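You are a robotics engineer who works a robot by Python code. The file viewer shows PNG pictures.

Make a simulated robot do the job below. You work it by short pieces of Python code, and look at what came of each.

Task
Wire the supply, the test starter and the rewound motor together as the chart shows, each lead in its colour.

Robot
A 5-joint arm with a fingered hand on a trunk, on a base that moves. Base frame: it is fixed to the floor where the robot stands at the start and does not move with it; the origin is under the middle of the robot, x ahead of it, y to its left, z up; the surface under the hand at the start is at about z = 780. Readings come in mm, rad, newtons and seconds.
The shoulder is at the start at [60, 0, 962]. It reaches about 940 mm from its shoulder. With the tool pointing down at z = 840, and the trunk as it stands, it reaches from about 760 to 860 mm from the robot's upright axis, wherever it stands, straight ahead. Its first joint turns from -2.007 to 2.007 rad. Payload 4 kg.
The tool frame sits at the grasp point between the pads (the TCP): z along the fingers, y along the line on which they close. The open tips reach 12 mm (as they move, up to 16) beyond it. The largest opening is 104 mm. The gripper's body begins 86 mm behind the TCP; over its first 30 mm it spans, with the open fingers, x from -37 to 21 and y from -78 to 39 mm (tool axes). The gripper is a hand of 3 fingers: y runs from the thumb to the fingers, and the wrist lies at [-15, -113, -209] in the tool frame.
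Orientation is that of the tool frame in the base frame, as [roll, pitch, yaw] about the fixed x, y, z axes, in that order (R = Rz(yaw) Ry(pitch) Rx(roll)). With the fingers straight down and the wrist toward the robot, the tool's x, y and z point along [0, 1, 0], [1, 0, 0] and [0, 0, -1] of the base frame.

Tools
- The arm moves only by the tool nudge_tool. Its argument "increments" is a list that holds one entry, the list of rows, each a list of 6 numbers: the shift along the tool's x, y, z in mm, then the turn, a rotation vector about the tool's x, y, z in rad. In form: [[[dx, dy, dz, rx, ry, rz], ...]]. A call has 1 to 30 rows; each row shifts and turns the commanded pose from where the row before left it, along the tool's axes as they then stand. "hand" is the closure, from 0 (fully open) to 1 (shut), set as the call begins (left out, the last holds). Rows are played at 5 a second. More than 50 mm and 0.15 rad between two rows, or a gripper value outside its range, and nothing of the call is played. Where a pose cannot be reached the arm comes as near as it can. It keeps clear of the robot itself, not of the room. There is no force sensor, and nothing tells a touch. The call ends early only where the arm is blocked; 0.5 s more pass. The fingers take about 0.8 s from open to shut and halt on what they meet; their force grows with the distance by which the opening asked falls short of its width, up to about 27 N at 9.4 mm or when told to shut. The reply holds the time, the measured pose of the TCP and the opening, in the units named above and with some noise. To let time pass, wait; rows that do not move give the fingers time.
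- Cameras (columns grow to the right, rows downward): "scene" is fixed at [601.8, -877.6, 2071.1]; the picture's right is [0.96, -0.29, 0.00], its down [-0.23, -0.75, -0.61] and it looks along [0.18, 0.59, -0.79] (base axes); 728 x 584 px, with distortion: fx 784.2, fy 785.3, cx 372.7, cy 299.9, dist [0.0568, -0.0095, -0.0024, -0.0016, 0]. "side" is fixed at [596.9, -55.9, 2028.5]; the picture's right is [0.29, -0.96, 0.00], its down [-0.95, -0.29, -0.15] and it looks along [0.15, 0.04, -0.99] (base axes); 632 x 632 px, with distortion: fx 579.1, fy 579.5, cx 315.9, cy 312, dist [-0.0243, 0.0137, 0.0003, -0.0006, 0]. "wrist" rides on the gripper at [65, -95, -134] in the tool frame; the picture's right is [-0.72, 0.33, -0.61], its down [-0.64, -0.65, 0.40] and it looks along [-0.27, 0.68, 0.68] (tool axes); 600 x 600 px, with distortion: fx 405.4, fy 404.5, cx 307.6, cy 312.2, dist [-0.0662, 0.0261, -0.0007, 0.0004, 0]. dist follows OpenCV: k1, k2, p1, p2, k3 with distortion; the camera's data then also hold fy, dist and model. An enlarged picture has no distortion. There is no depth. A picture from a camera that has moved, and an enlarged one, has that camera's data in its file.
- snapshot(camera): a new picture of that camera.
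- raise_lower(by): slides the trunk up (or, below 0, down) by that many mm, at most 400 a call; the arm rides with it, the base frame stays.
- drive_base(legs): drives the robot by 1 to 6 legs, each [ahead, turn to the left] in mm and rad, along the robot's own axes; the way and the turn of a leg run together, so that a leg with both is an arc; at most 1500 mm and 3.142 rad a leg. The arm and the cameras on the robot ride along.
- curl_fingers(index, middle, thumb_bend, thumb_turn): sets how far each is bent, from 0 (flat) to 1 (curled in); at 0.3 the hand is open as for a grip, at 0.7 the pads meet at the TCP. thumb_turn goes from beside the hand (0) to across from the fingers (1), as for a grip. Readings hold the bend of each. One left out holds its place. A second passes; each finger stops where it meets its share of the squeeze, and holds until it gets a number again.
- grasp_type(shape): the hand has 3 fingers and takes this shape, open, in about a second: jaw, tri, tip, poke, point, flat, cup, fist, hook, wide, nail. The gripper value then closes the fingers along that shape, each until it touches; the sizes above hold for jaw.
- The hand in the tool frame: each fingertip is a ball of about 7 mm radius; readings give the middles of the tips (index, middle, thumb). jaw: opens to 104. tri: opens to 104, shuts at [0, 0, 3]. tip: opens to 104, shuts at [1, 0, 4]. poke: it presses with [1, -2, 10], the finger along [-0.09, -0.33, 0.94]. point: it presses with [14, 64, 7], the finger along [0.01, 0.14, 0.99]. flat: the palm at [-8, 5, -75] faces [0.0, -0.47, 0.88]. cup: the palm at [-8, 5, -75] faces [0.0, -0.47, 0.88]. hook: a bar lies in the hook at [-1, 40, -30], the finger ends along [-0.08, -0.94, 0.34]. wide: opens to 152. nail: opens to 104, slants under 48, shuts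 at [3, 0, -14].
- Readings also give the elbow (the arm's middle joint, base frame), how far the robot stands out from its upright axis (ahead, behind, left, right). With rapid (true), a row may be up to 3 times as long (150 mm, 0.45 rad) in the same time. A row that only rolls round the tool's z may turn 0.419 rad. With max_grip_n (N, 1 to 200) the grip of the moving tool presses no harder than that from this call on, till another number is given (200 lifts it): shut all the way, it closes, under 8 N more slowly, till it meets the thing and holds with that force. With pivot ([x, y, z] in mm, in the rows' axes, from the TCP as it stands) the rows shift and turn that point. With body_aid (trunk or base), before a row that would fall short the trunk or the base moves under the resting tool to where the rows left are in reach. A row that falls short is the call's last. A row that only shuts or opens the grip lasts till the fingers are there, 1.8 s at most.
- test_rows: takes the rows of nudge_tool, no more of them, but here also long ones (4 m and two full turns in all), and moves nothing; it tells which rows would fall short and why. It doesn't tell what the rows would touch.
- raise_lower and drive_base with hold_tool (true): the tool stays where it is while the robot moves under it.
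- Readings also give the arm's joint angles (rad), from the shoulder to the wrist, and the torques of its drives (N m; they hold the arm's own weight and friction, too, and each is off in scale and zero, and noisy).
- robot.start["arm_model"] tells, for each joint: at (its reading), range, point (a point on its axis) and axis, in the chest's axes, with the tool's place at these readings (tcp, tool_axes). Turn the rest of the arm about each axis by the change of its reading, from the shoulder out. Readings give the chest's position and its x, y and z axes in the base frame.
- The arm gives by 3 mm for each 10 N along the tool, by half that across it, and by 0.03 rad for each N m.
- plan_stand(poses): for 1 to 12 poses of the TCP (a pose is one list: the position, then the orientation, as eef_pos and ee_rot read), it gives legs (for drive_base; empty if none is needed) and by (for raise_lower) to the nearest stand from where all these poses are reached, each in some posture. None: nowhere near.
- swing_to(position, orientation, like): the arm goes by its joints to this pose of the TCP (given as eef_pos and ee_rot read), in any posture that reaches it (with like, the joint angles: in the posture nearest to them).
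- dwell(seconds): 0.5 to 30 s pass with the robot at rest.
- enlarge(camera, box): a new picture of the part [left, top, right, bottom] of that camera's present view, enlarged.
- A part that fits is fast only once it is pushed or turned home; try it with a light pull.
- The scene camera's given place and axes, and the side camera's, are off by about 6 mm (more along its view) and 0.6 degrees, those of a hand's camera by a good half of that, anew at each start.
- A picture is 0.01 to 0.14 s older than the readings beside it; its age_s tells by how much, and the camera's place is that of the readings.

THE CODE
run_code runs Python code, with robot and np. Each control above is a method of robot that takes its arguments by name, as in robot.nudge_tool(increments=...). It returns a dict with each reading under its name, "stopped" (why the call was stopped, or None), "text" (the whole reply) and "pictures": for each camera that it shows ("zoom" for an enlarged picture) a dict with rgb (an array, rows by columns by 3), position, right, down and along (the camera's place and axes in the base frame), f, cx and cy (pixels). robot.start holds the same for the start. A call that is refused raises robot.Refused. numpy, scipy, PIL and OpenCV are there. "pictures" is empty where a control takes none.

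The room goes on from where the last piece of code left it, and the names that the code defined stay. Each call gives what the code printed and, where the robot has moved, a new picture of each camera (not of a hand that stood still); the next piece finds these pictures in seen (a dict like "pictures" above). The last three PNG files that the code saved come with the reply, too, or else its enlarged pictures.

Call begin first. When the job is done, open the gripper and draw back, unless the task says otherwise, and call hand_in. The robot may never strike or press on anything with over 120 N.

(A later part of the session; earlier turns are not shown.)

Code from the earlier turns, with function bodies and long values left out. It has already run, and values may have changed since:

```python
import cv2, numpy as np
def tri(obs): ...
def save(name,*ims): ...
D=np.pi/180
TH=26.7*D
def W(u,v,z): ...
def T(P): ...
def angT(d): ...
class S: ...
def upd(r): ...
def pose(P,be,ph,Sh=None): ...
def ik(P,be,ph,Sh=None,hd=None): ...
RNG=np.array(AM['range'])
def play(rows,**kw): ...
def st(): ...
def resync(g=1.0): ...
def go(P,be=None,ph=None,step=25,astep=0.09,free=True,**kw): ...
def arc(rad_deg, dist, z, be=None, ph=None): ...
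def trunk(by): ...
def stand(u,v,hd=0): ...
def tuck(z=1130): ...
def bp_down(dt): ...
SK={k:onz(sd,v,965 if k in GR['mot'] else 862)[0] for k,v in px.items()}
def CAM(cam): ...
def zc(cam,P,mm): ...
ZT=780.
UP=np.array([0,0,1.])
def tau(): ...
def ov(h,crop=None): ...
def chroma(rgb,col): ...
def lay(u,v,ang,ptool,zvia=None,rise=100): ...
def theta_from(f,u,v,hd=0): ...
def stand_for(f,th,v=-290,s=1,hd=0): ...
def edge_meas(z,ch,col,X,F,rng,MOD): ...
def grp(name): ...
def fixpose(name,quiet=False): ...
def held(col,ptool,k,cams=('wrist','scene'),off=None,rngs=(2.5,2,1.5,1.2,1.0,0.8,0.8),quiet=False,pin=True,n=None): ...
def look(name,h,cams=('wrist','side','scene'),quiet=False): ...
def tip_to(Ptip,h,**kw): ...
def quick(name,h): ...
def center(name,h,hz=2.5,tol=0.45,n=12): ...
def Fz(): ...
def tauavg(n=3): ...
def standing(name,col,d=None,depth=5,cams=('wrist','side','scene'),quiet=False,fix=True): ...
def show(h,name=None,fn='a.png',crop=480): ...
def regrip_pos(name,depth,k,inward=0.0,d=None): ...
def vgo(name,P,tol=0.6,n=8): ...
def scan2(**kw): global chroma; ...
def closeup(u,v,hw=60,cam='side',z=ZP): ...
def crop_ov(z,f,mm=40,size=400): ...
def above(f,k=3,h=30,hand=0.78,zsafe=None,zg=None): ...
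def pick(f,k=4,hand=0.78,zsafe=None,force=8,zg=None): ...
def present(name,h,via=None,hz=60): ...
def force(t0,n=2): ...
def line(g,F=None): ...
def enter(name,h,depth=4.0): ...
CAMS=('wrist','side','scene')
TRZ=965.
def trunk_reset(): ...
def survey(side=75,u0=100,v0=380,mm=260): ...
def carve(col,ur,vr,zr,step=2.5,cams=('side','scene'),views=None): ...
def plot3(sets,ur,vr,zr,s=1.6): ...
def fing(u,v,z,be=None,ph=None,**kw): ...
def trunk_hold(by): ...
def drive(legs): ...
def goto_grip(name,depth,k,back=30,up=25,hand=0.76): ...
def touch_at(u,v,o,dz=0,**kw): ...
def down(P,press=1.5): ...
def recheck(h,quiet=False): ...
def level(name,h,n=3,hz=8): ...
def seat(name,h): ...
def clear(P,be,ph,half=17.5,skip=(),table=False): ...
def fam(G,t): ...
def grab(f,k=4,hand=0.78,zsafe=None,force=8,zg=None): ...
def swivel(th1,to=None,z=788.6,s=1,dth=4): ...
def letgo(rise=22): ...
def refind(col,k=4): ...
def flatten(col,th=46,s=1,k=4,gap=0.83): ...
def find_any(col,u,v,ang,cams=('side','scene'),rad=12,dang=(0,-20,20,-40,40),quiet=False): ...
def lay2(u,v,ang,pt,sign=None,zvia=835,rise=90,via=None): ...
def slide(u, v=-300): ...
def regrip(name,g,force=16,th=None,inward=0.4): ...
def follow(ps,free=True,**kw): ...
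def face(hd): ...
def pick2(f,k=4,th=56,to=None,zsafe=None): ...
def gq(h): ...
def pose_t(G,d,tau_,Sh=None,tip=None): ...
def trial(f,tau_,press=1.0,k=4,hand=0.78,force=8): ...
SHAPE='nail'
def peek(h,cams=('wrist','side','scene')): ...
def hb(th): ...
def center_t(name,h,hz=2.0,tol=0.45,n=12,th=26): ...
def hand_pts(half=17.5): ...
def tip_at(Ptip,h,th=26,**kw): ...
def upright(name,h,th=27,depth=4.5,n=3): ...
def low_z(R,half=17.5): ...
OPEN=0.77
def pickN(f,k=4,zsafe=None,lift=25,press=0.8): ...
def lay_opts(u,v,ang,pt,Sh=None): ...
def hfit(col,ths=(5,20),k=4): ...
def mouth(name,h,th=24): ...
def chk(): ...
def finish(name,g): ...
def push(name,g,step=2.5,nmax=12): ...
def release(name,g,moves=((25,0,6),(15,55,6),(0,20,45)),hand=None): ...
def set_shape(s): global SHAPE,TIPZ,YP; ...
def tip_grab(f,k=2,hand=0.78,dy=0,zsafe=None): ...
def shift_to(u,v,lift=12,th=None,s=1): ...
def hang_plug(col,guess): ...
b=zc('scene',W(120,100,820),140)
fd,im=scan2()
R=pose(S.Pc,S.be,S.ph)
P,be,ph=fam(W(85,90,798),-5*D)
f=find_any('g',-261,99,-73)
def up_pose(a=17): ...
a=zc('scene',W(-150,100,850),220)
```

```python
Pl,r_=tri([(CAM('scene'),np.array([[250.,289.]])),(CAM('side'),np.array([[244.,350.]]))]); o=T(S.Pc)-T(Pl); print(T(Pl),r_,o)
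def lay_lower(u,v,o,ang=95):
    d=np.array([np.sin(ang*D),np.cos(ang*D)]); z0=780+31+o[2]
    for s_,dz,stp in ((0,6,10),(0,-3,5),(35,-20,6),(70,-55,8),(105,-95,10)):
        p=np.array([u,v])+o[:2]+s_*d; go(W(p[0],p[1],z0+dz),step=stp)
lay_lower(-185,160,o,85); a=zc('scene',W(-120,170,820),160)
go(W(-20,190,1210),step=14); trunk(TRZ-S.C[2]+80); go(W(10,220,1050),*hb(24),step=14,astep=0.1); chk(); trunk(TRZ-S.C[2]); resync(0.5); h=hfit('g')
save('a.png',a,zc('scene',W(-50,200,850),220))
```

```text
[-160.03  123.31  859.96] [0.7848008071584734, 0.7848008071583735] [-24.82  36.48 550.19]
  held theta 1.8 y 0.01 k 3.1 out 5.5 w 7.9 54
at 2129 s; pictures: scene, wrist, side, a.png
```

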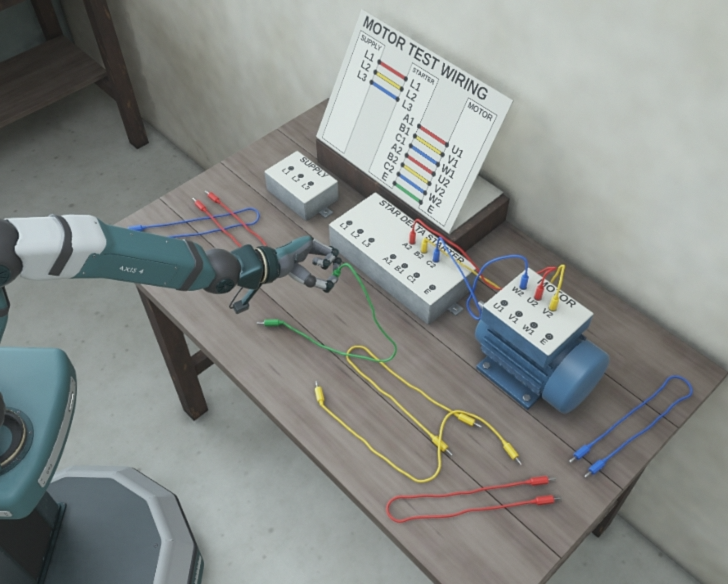

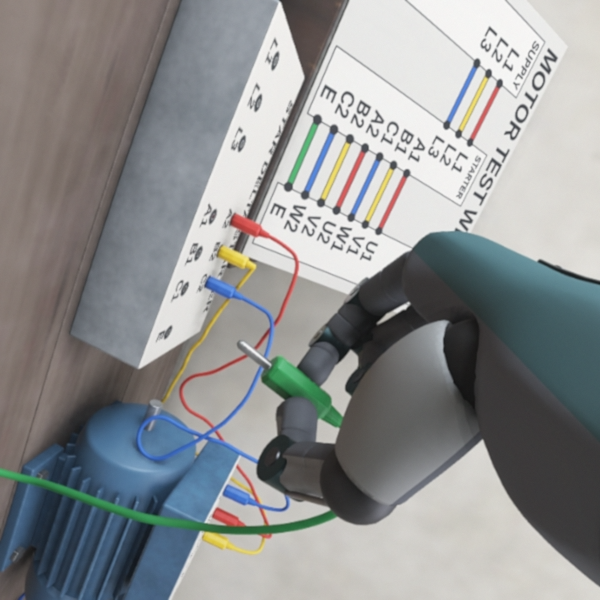

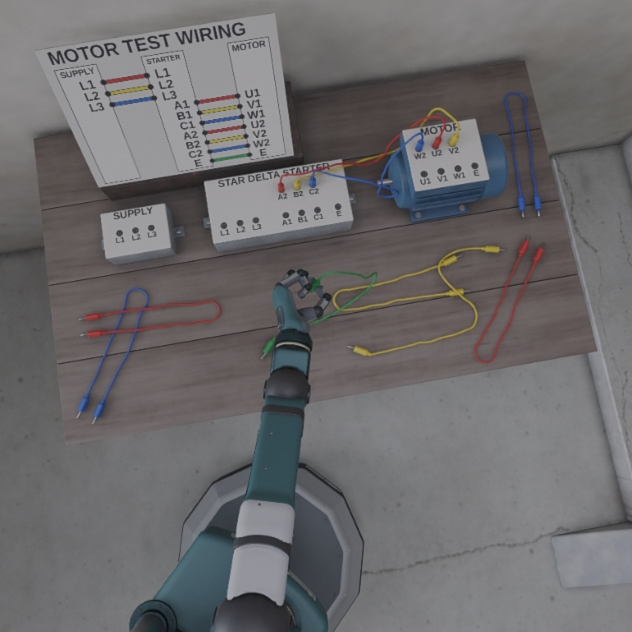

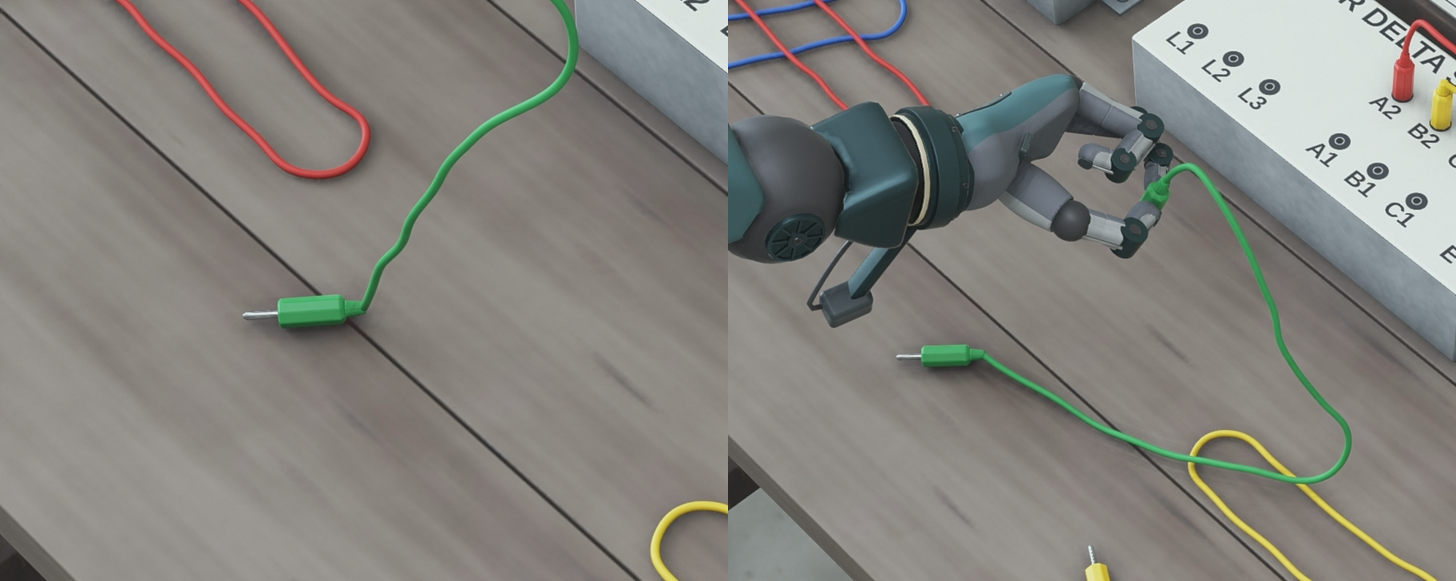

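```python
def over(name,h,th=24,hz=45):
    tip_at(SK[name]+[0,0,hz],h,th,step=14); h=hfit(h['col'],(round(np.degrees(np.arctan2(h['pt'][2],h['pt'][0]))),)); tip_at(SK[name]+[0,0,12],h,th,step=8); h=look(name,h,cams=CAMS); show(h,name)
    print('heading %.0f'%angT(S.R[:,2]),clear(S.Pc-[0,0,14],S.be,S.ph,13)); return h
go(W(-40,180,1030),step=15); drive([[170,0]]); chk(); st()
h=over('E',h)
```

```text
TCP(uvz) [  80.48  297.79 1031.8 ] radial 12.5 be 109.0 ph -75.0 w 8.6 q [-0.57  0.1   2.06 -0.26 -1.31] base [-123.62 -325.01  965.7 ] hd 45.6 t 2134.2
  held theta 5.4 y -0.00 k 3.0 out 5.2 w 7.9 54
fixpose ['A1', 'B1', 'C1', 'E'] d [-1.3   0.68  0.19] [-0.01 -0.01 -0.01] rms 0.02
held: theta 2.1 pt [ 1.   -0.06  0.04] k 4.3 off [-0.35 -4.28  2.01] tt [ 37.16  -6.56 -11.29] [50, 34, 38] 118 dil [-0.13 -0.15 -0.14]
E tip-socket [-1.63 -6.95 12.98] tilt [-14.54 -16.26] w 7.9 P-Pc [-0.44  0.03  0.19]
heading 51 [('C2', 13.2, 4), ('starter', 23.6, 2), ('B2', 27.8, 4)]
at 2139 s; pictures: scene, wrist, side, a.png
```

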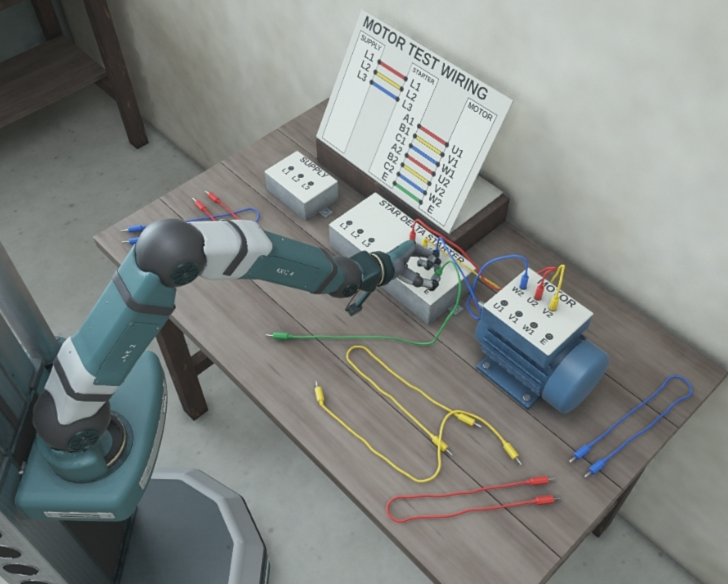

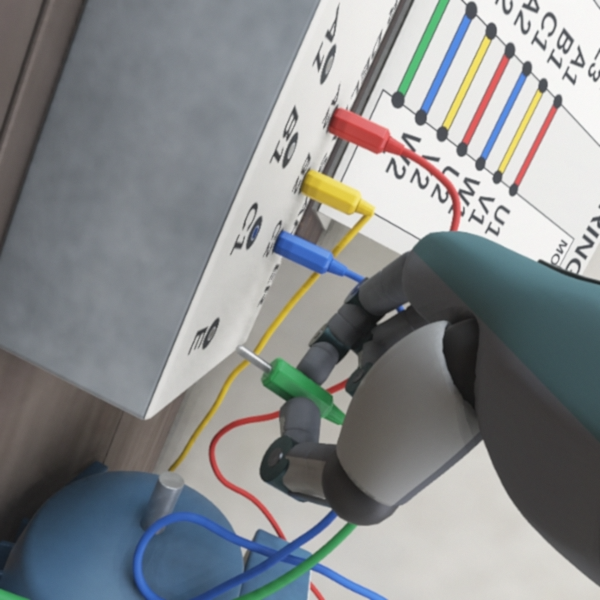

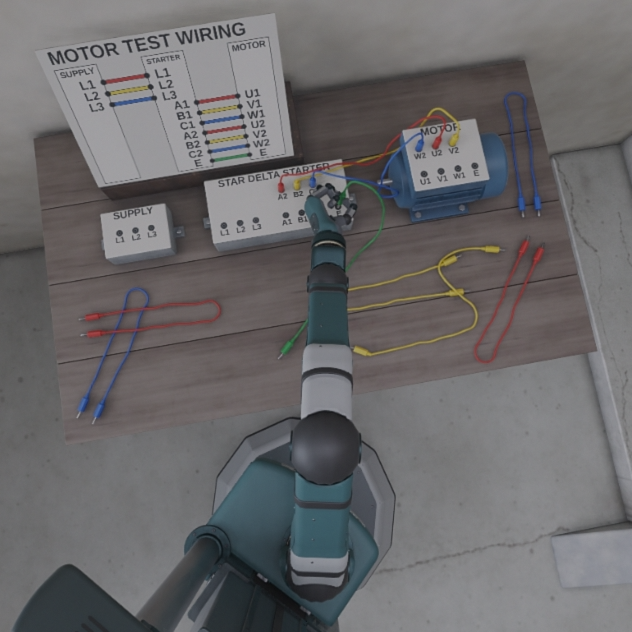

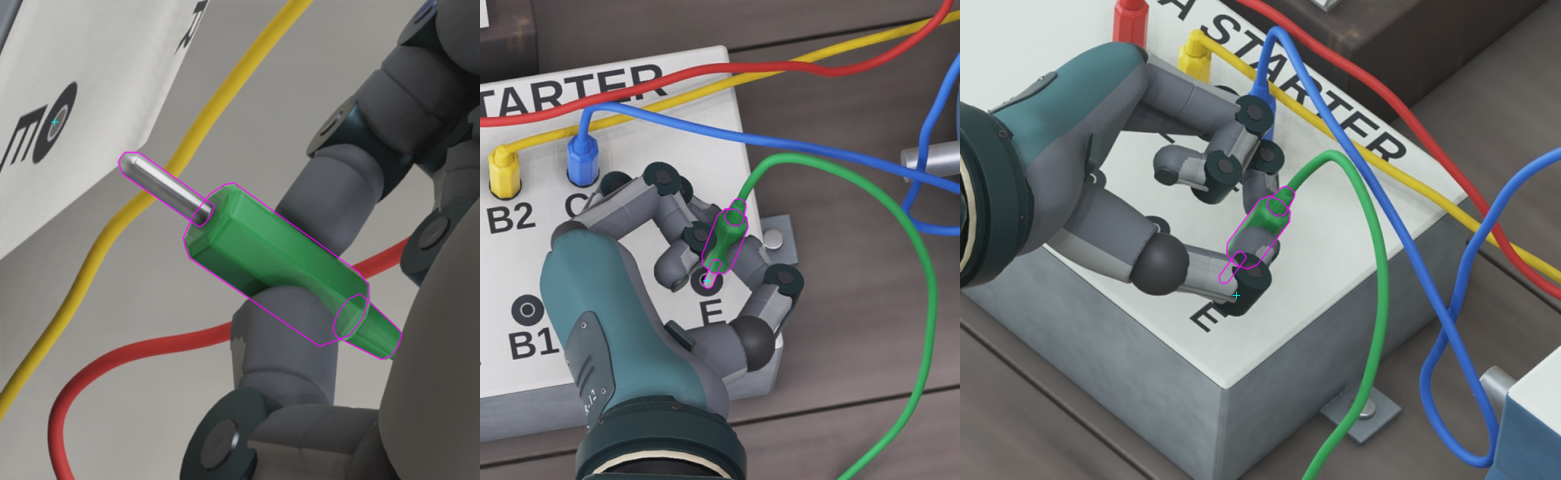

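```python
def insert(name,h,th=24):
    h=mouth(name,h,th); tl=np.hypot(*h['tilt']); g=upright(name,h,n=1 if tl<7 else 2 if tl<15 else 3); g,ok=finish(name,g); print('seated' if ok else 'NOT seated'); show(g,name); return g,ok
g,ok=insert('E',h)
if ok:
    t=release('E',g,moves=((25,0,6),(15,25,25),(0,20,40))); trunk_reset()
```

```text
E tip-socket [-0.29  0.01  4.69] tilt [-14.24 -15.73] w 7.9 P-Pc [-0.29 -0.16 -0.35]
  e [-0.75 -0.09  2.87]
  e [-0.94  0.23  2.55]
  e [ 0.22 -0.77  2.2 ]
  e [ 0.38 -0.81  1.63]
  e [ 0.04 -0.51  2.27]
E tip-socket [-0.46 -0.76 -1.83] tilt [-14.64 -15.79] w 8.0 P-Pc [-0.98 -0.73  0.35]
F [-0.04 -0.35  0.18]
  depth 2.7 tilt [-11.3 -10. ] k 3.8 off [-0.3 -4.6  1.2] [54, 27, 25] 102 w 8.3 F [-0.1  0.7  1.2] give 0.2
  depth 2.8 tilt [-7.5 -5.5] k 3.5 off [-0.4 -4.7  1.6] [59, 28, 30] 113 w 8.3 F [-0.4 -0.7  2.1] give 0.6
  depth 3.8 tilt [-1.8 -0.9] k 4.0 off [-0.9 -4.3  2. ] [62, 26, 29] 114 w 6.8 F [-0.3 -1.4  1.2] give 0.1
  depth 3.6 tilt [-0.6 -2.2] k 4.1 off [-1.  -3.2  2. ] [63, 24, 32] 116 w 4.9 F None give 0.3
  depth 5.1 tilt [ 1.4 -4.3] k 4.3 off [-0.9 -2.4  1.5] [64, 21, 35] 114 w 4.0 F [-0.7  2.3  2.5] give 1.4
  depth 7.5 tilt [ 1.2 -3.5] k 4.4 off [-0.9 -2.3  1.6] [64, 21, 34] 114 w 3.9 F [-0.1  3.   2. ] give 1.7
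  depth 9.3 tilt [ 0.9 -2.3] k 3.9 off [-1.  -2.8  1.8] [63, 23, 32] 111 w 3.9 F [0.9 0.2 3.6] give 1.9
no sockets seen
  depth 8.5 tilt [ 1.1 -2. ] k 3.7 off [-0.5 -3.8  0.6] [63, 3, 31] 88 w 3.9 F [1.3 0.7 6.1] give 4.9
  depth 10.3 tilt [ 1.6 -2.4] k 3.2 off [-1.1 -2.9  1.8] [62, 24, 32] 113 w 3.9 F [ 2.3 -0.8  9.9] give 5.1
  depth 11.2 tilt [ 0.8 -2.4] k 3.0 off [-1.  -2.9  1.8] [61, 24, 31] 109 w 4.1 F [ 0.1 -0.8 11.3] give 6.5
  depth 15.7 tilt [ 1.  -2.1] k 3.3 off [-0.9 -3.2  1.6] [59, 23, 30] 107 w 4.1 F [ 1.8 -2.2  9.4] give 4.9
seated
pull test: depth 15.7 give -0.1
E final depth 15.8 [ 0.4  -0.94] [85, 46, 63]
at 2186 s; pictures: scene, wrist, side, a.png
```

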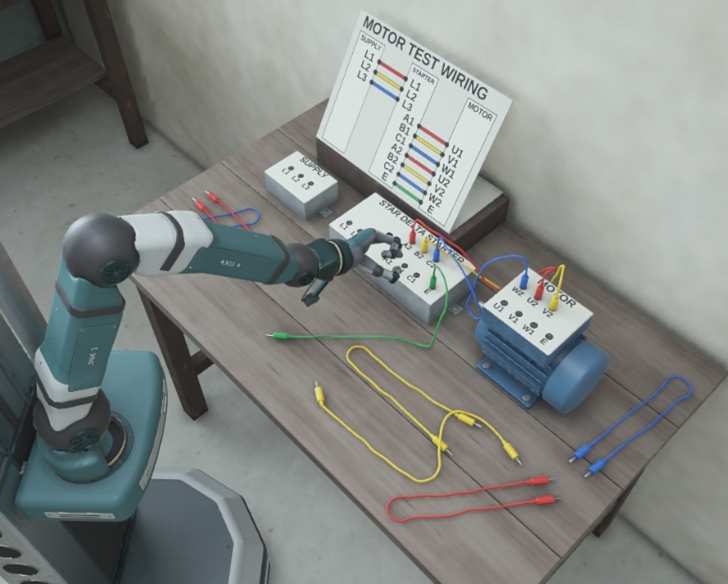

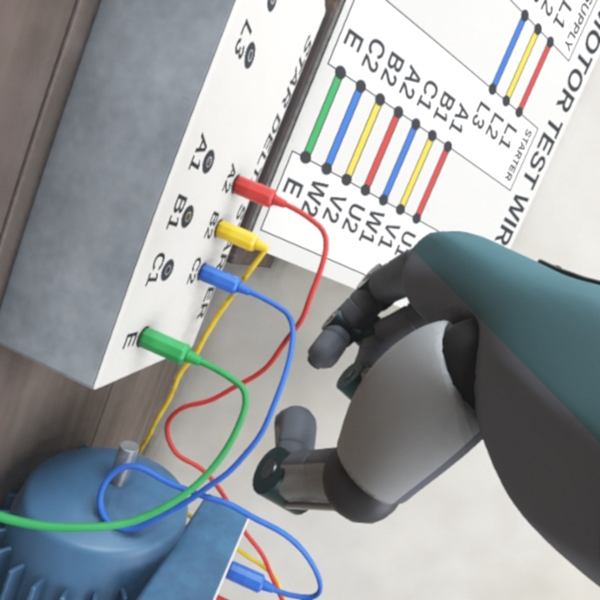

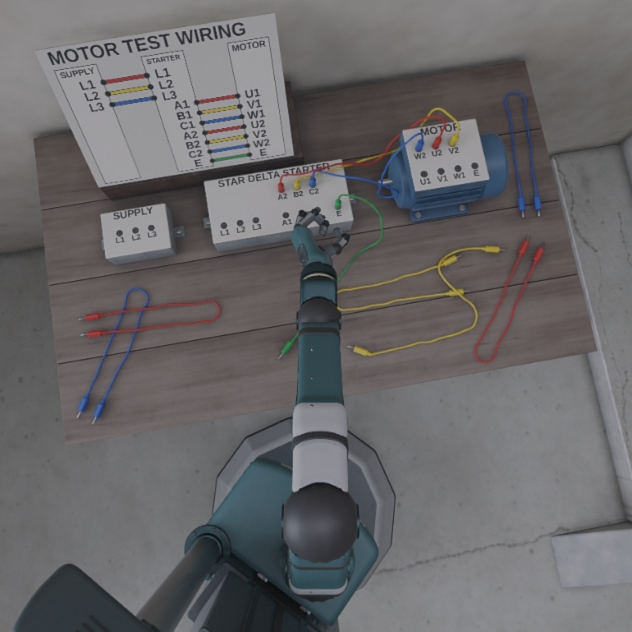

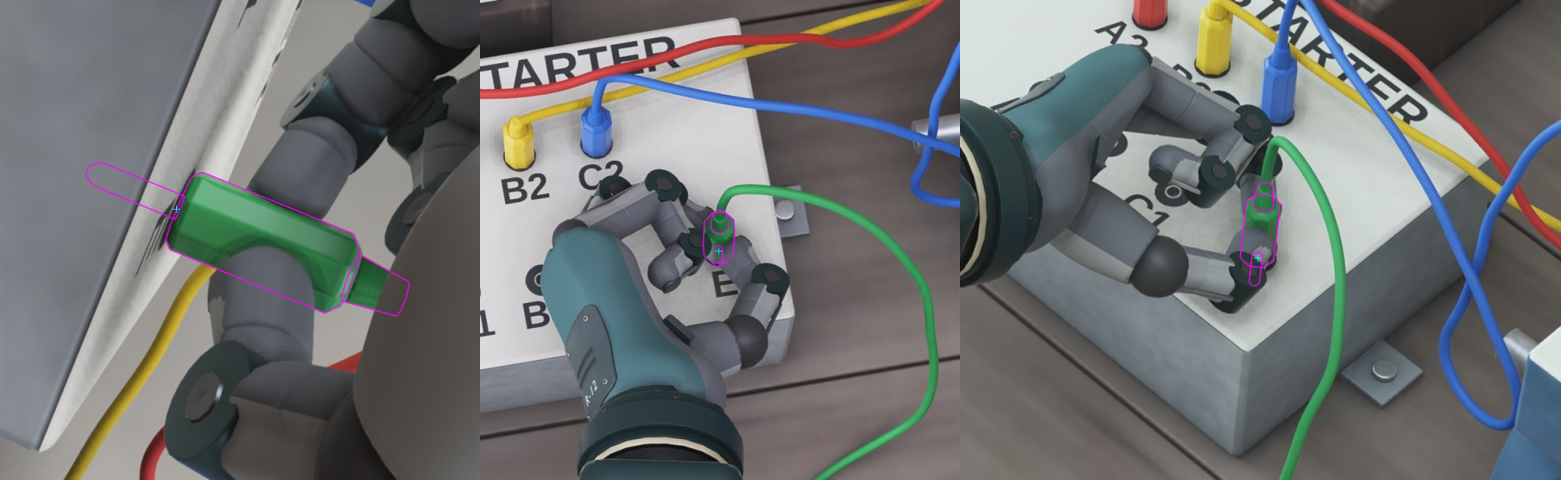

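```python
import inspect
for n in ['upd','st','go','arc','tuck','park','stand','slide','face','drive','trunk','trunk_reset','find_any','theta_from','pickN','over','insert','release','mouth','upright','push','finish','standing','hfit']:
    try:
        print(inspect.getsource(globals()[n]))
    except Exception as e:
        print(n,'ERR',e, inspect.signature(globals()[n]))
```

```text
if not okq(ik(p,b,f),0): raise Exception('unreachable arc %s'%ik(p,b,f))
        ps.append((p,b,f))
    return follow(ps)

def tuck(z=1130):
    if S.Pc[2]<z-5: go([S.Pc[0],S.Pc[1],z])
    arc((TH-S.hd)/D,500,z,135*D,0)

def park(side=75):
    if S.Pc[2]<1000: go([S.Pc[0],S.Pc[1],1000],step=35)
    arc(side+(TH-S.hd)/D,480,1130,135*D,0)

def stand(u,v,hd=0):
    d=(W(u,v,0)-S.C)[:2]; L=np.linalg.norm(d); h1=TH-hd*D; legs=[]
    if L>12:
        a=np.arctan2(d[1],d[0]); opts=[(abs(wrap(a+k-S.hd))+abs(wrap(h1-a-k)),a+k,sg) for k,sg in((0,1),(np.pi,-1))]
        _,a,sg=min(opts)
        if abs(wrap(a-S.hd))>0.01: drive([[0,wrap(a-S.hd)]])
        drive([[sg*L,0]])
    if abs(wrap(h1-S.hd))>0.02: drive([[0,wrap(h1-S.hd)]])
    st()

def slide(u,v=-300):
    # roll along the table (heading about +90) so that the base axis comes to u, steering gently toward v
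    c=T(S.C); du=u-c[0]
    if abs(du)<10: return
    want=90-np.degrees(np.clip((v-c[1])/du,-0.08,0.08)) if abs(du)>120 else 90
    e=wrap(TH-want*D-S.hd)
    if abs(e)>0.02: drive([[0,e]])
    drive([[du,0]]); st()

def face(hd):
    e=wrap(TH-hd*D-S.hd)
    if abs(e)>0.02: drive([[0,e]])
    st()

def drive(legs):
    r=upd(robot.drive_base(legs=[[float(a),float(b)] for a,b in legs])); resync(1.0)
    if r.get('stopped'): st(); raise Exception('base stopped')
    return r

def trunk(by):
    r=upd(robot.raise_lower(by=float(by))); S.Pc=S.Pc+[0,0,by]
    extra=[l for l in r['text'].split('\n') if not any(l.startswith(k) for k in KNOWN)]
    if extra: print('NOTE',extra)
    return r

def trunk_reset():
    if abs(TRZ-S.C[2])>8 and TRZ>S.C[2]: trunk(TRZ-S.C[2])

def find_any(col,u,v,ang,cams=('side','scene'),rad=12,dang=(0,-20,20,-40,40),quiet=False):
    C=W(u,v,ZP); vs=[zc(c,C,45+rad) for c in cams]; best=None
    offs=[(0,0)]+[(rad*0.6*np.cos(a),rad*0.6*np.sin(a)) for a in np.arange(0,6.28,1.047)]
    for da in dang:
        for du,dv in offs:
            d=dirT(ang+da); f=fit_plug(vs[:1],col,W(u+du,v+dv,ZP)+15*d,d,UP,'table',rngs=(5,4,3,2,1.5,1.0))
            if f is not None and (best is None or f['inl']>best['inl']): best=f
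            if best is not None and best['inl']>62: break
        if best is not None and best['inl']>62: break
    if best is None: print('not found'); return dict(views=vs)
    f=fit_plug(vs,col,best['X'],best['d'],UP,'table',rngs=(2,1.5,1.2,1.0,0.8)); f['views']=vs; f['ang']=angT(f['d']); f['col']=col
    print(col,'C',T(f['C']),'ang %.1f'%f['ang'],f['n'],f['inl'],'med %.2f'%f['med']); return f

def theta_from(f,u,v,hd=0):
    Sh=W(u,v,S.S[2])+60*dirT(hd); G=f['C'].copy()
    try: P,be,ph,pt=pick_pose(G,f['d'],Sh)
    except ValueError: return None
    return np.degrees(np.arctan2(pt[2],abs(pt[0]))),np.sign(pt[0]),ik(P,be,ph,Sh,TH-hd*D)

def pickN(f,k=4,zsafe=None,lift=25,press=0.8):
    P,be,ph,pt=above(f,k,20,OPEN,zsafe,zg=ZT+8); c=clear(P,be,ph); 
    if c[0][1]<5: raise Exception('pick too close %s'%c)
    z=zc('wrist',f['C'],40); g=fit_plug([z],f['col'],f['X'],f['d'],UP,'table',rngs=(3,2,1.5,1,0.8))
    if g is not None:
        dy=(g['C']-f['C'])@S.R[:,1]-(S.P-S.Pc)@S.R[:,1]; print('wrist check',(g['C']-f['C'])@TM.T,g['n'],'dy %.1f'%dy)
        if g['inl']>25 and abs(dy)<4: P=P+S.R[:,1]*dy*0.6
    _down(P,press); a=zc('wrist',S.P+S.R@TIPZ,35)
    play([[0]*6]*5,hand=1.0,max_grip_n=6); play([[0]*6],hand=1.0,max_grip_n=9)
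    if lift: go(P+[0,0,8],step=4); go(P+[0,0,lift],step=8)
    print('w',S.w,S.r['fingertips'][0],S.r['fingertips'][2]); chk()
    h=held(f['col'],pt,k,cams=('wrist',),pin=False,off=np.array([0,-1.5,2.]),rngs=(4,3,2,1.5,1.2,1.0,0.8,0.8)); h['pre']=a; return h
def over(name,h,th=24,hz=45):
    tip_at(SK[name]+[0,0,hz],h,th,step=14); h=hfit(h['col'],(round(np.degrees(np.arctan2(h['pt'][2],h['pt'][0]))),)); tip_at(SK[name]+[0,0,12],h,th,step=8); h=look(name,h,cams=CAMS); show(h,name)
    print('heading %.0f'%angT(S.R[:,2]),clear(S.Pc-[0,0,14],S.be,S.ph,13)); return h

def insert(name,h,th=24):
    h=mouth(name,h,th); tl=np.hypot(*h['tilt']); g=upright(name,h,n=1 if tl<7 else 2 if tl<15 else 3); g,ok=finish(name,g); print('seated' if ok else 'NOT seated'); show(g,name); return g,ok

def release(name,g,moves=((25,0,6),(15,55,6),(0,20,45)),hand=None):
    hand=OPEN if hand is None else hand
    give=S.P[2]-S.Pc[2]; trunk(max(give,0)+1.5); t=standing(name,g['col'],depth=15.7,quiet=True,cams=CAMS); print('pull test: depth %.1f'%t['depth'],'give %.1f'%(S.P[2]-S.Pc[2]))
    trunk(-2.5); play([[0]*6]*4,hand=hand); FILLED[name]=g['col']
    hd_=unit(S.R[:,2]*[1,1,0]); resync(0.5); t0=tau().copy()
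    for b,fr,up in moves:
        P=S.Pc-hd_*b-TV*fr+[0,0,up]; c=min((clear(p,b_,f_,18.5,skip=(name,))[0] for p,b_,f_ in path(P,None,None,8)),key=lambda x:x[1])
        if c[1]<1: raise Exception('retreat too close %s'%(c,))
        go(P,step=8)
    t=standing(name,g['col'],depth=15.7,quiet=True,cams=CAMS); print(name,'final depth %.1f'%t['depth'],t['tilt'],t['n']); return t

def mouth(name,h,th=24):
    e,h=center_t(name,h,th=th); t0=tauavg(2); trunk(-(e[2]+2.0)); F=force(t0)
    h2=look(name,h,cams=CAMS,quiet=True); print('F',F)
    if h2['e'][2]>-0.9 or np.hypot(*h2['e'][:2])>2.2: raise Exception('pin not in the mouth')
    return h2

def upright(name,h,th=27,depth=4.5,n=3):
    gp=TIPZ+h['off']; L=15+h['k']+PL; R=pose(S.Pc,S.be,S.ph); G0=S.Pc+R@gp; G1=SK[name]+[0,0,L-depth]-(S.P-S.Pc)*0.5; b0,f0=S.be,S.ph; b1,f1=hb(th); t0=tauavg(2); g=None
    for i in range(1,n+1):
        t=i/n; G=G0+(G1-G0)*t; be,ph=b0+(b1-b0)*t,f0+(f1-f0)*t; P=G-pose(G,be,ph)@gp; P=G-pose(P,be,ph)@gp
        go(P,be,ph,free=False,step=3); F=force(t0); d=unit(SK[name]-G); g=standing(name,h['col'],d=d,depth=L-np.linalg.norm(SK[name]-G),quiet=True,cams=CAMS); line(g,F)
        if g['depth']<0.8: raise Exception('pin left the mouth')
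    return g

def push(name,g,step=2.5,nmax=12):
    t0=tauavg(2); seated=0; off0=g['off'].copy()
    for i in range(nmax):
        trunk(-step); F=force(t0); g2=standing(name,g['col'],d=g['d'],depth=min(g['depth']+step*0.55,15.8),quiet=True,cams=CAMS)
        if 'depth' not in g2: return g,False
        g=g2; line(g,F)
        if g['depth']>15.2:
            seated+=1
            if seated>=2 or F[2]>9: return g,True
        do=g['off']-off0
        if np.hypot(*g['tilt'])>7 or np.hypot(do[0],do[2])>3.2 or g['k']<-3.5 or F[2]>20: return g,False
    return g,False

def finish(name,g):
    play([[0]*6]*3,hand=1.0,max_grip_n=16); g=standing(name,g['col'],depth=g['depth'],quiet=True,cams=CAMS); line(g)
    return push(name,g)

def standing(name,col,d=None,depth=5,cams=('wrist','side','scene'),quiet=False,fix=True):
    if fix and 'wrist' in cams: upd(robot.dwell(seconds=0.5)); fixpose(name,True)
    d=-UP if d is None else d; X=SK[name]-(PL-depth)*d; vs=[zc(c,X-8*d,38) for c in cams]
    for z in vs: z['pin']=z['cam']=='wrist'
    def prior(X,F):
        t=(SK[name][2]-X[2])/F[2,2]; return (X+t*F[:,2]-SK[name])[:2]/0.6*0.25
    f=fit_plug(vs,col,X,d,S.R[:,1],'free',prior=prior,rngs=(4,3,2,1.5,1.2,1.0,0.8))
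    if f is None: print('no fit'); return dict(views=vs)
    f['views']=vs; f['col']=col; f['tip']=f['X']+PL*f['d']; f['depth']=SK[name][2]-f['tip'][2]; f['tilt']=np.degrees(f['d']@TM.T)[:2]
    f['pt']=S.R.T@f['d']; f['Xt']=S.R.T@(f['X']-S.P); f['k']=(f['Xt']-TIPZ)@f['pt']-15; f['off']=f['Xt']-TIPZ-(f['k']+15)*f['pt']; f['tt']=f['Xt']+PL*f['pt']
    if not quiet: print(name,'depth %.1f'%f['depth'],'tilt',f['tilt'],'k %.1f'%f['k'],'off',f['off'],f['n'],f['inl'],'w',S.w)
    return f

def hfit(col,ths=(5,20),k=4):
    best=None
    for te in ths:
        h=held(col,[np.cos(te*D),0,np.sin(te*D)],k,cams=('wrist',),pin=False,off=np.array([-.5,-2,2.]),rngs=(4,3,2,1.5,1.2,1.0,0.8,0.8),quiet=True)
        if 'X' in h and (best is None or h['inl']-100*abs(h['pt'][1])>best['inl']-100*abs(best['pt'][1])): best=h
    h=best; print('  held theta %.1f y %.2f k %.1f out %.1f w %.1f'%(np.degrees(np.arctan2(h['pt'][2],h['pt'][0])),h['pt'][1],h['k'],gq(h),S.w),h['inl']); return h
at 2186 s; pictures: none, as the robot has not moved
```

```python
st()
print(RNG, TRZ)
go(S.Pc+[0,0,70],step=25)
tuck()
st()
stand(200,-325,0)
for c in ['scene','side']:
    r=robot.snapshot(camera=c)
f=find_any('green',-90,115,-135)
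print(theta_from(f,200,-325,0))
save('b.png',*ov(f))
```

```text
TCP(uvz) [ 56.06 334.03 949.1 ] radial 9.6 be 111.2 ph -73.0 w 25.6 q [-0.62  0.3   2.03 -0.39 -1.27] base [-122.32 -323.54  963.3 ] hd 45.6 t 2185.8
[[-1.95  1.95]
 [-0.31  2.71]
 [ 0.    0.  ]
 [ 0.03  2.57]
 [ 0.    0.  ]
 [-2.01  2.01]
 [-3.    3.  ]] 965.0
TCP(uvz) [ 277.16   67.91 1129.3 ] radial 47.4 be 135.0 ph 0.2 w 25.6 q [ 0.03 -0.1   1.74  0.72  0.01] base [-122.36 -323.63  963.3 ] hd 45.6 t 2192.7
TCP(uvz) [ 191.33  231.07 1133.4 ] radial 1.0 be 135.0 ph 0.3 w 25.6 q [ 0.03 -0.1   1.72  0.74  0.  ] base [ 198.46 -328.72  962.9 ] hd -0.7 t 2201.5
Traceback (most recent call last):
  File "code96", line 6, in find_any
    d=dirT(ang+da); f=fit_plug(vs[:1],col,W(u+du,v+dv,ZP)+15*d,d,UP,'table',rngs=(5,4,3,2,1.5,1.0))
                      ~~~~~~~~^^^^^^^^^^^^^^^^^^^^^^^^^^^^^^^^^^^^^^^^^^^^^^^^^^^^^^^^^^^^^^^^^^^^^
  File "code17", line 6, in fit_plug
    ch=cv2.GaussianBlur(chroma(z['rgb'],col),(0,0),0.8); chs.append(ch); s_=cv2.GaussianBlur(ch,(0,0),1.5); z['_g']=(cv2.Sobel(s_,cv2.CV_32F,1,0),cv2.Sobel(s_,cv2.CV_32F,0,1))
                        ~~~~~~^^^^^^^^^^^^^^
  File "code28", line 4, in chroma
    return chroma_raw(rgb,col)*150/(rgb.max(2).astype(np.float32)*0.6+60)
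           ~~~~~~~~~~^^^^^^^^^
  File "code16", line 5, in chroma
    v={'r':R_-np.maximum(G_,B_)*1.0-np.abs(G_-B_)*0.6,'y':np.minimum(R_,G_)-B_,'g':G_-np.maximum(R_,B_),'b':B_-np.maximum(G_,R_)+0.5*(G_-R_)-1.0*np.maximum(G_-B_,0)}[col]
      ~~~~~~~~~~~~~~~~~~~~~~~~~~~~~~~~~~~~~~~~~~~~~~~~~~~~~~~~~~~~~~~~~~~~~~~~~~~~~~~~~~~~~~~~~~~~~~~~~~~~~~~~~~~~~~~~~~~~~~~~~~~~~~~~~~~~~~~~~~~~~~~~~~~~~~~~~~~~~~~^^^^^
KeyError: 'green'
at 2202 s; pictures: scene, wrist, side, 3134_zoom.png, 3135_zoom.png
```

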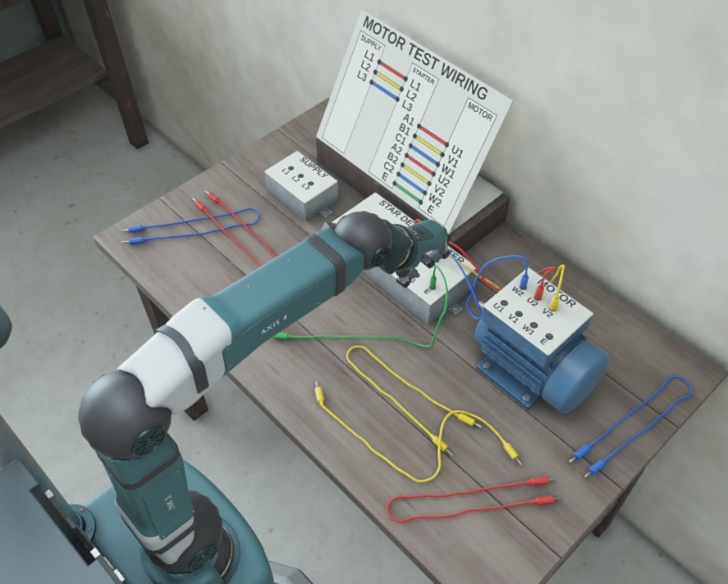

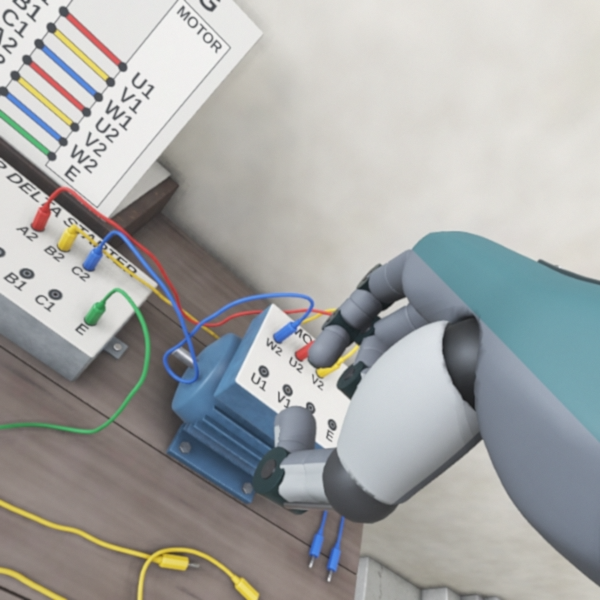

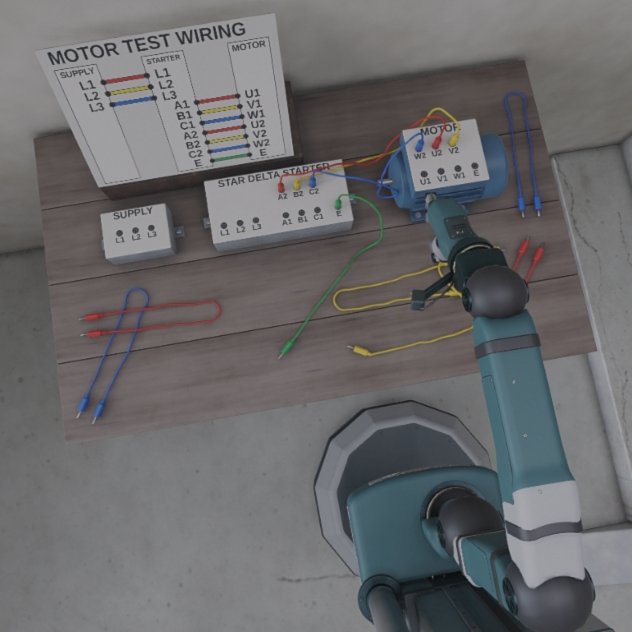

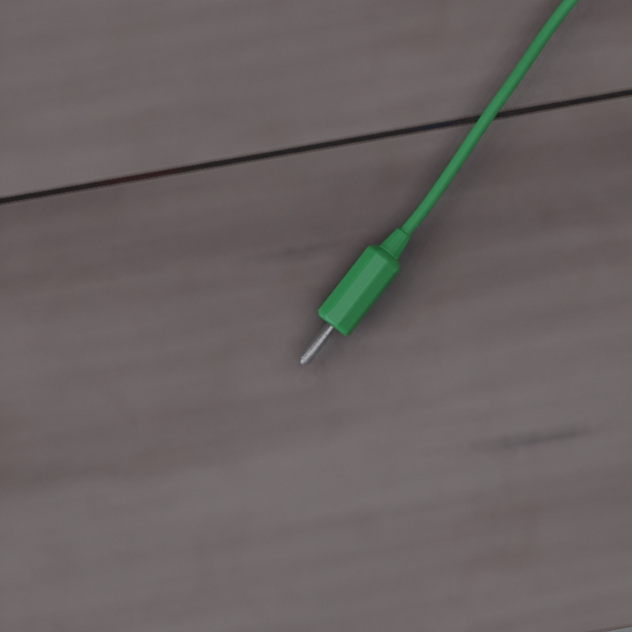

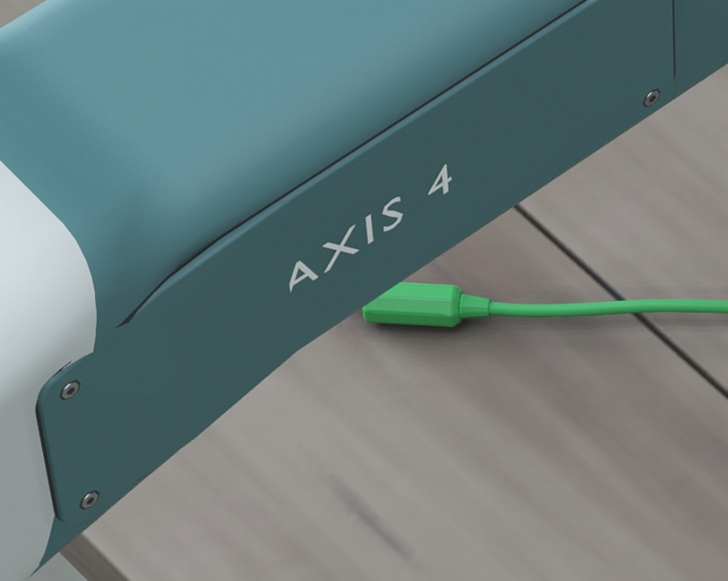

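```python
f=find_any('g',-90,115,-135,cams=('side',))
print(theta_from(f,198,-329,0))
print(CAMS, SHAPE)
save('b.png',*ov(f))
```

```text
g C [-74.92 121.8  786.5 ] ang -132.4 [83] 83 med 0.04
(np.float64(-6.470665000276798), np.float64(1.0), array([-0.58,  0.34,  0.  ,  2.26,  0.  , -0.11, -0.19]))
('wrist', 'side', 'scene') nail
at 2202 s; pictures: b.png
```

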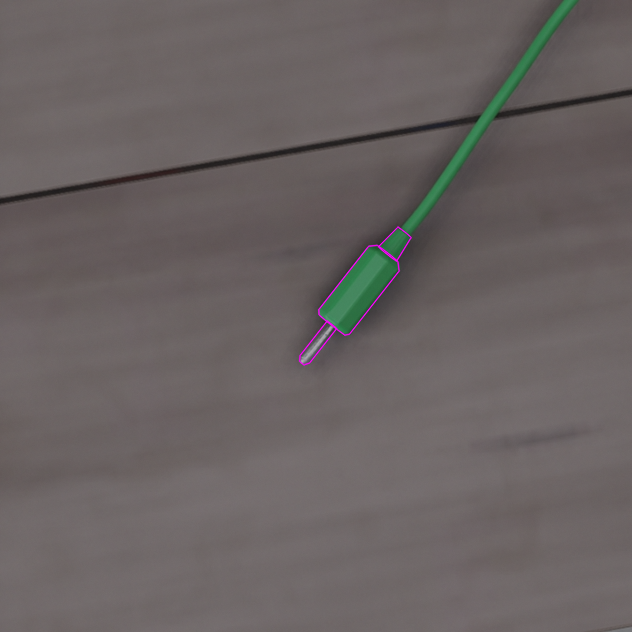

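```python
arc(-30,480,1000,150*D,0)
h=pickN(f,4,lift=25)
st()
save('c.png',h['pre'],*ov(h))
```

```text
pick theta -6.8 s 1.0 be 142.5 ph -11.2 q [-0.57  0.34  0.    2.26  0.   -0.11 -0.2 ]
wrist check [0.78 0.91 0.  ] [55] dy 0.1
down err [ 0.55  0.6  -0.48] Fz 3.6
w 8.6 [3.9, 7.5, -13.9] [2.2, -15.8, -14.5]
held: theta -3.2 pt [ 1.   -0.   -0.06] k 3.4 off [ 0.22 -2.26  4.  ] tt [ 36.87  -2.38 -12.55] [57] 57 dil [0.08]
TCP(uvz) [-69.6  128.69 797.5 ] radial -33.0 be 142.5 ph -11.2 w 8.6 q [-0.56  0.29  2.25 -0.05 -0.2 ] base [ 198.42 -328.59  962.9 ] hd -0.6 t 2215.3
at 2215 s; pictures: scene, wrist, side, c.png
```

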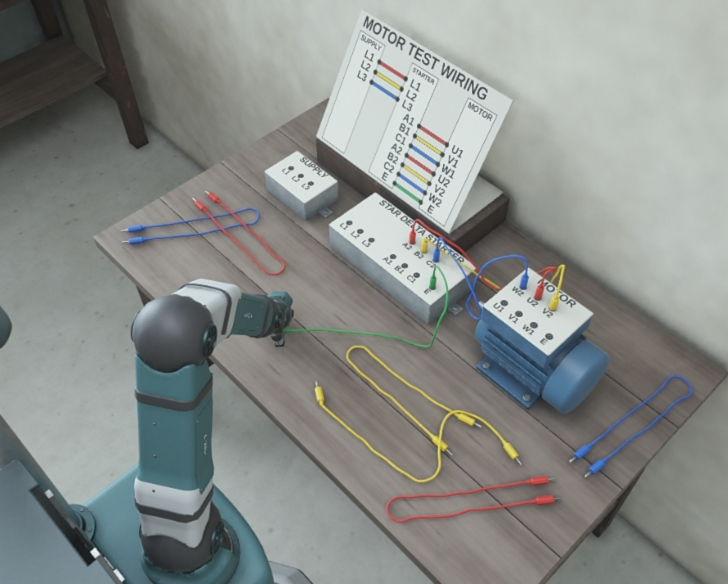

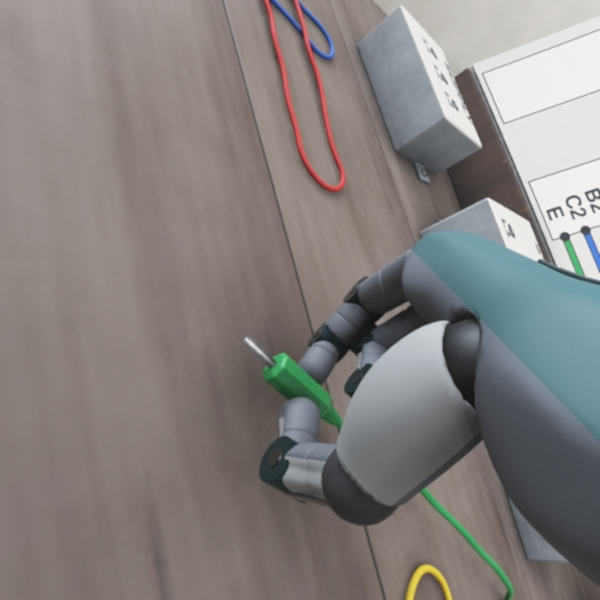

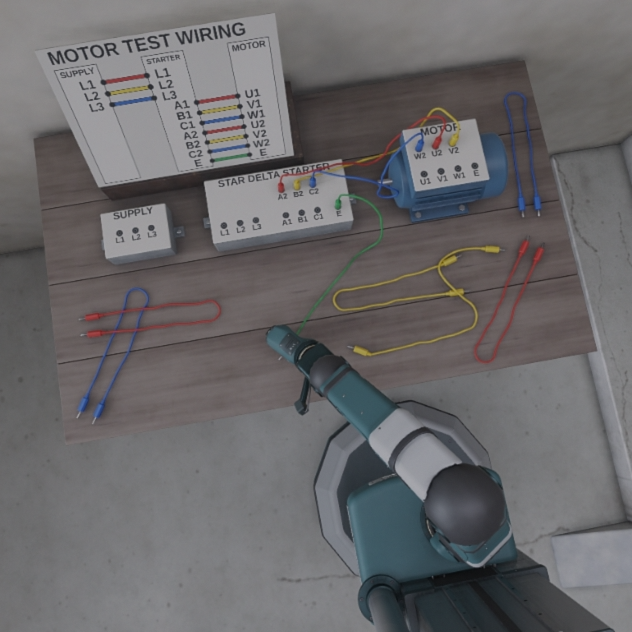

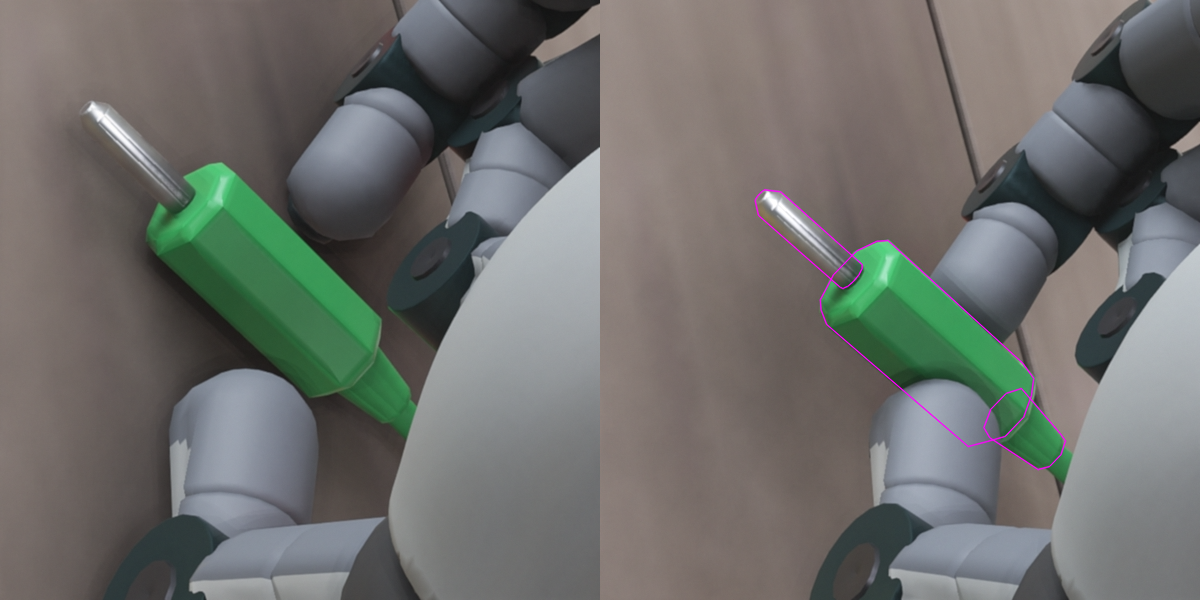

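```python
go(W(-50,150,880),step=14); chk()
be,ph=hb(24)
go(W(60,230,1010),(S.be+be)/2,(S.ph+ph)/2,step=16,astep=0.09); chk()
go(W(230,290,1060),be,ph,step=16,astep=0.09); chk()
h=hfit('g',(0,10)); st()
save('b.png',*ov(h))
```

```text
held theta -11.9 y 0.00 k 2.9 out 4.5 w 8.1 51
TCP(uvz) [ 228.09  291.05 1061.1 ] radial -0.1 be 109.1 ph -74.9 w 8.1 q [ 0.01 -0.06  2.15 -0.19 -1.31] base [ 198.5  -328.63  962.9 ] hd -0.6 t 2223.2
at 2223 s; pictures: scene, wrist, side, b.png
```

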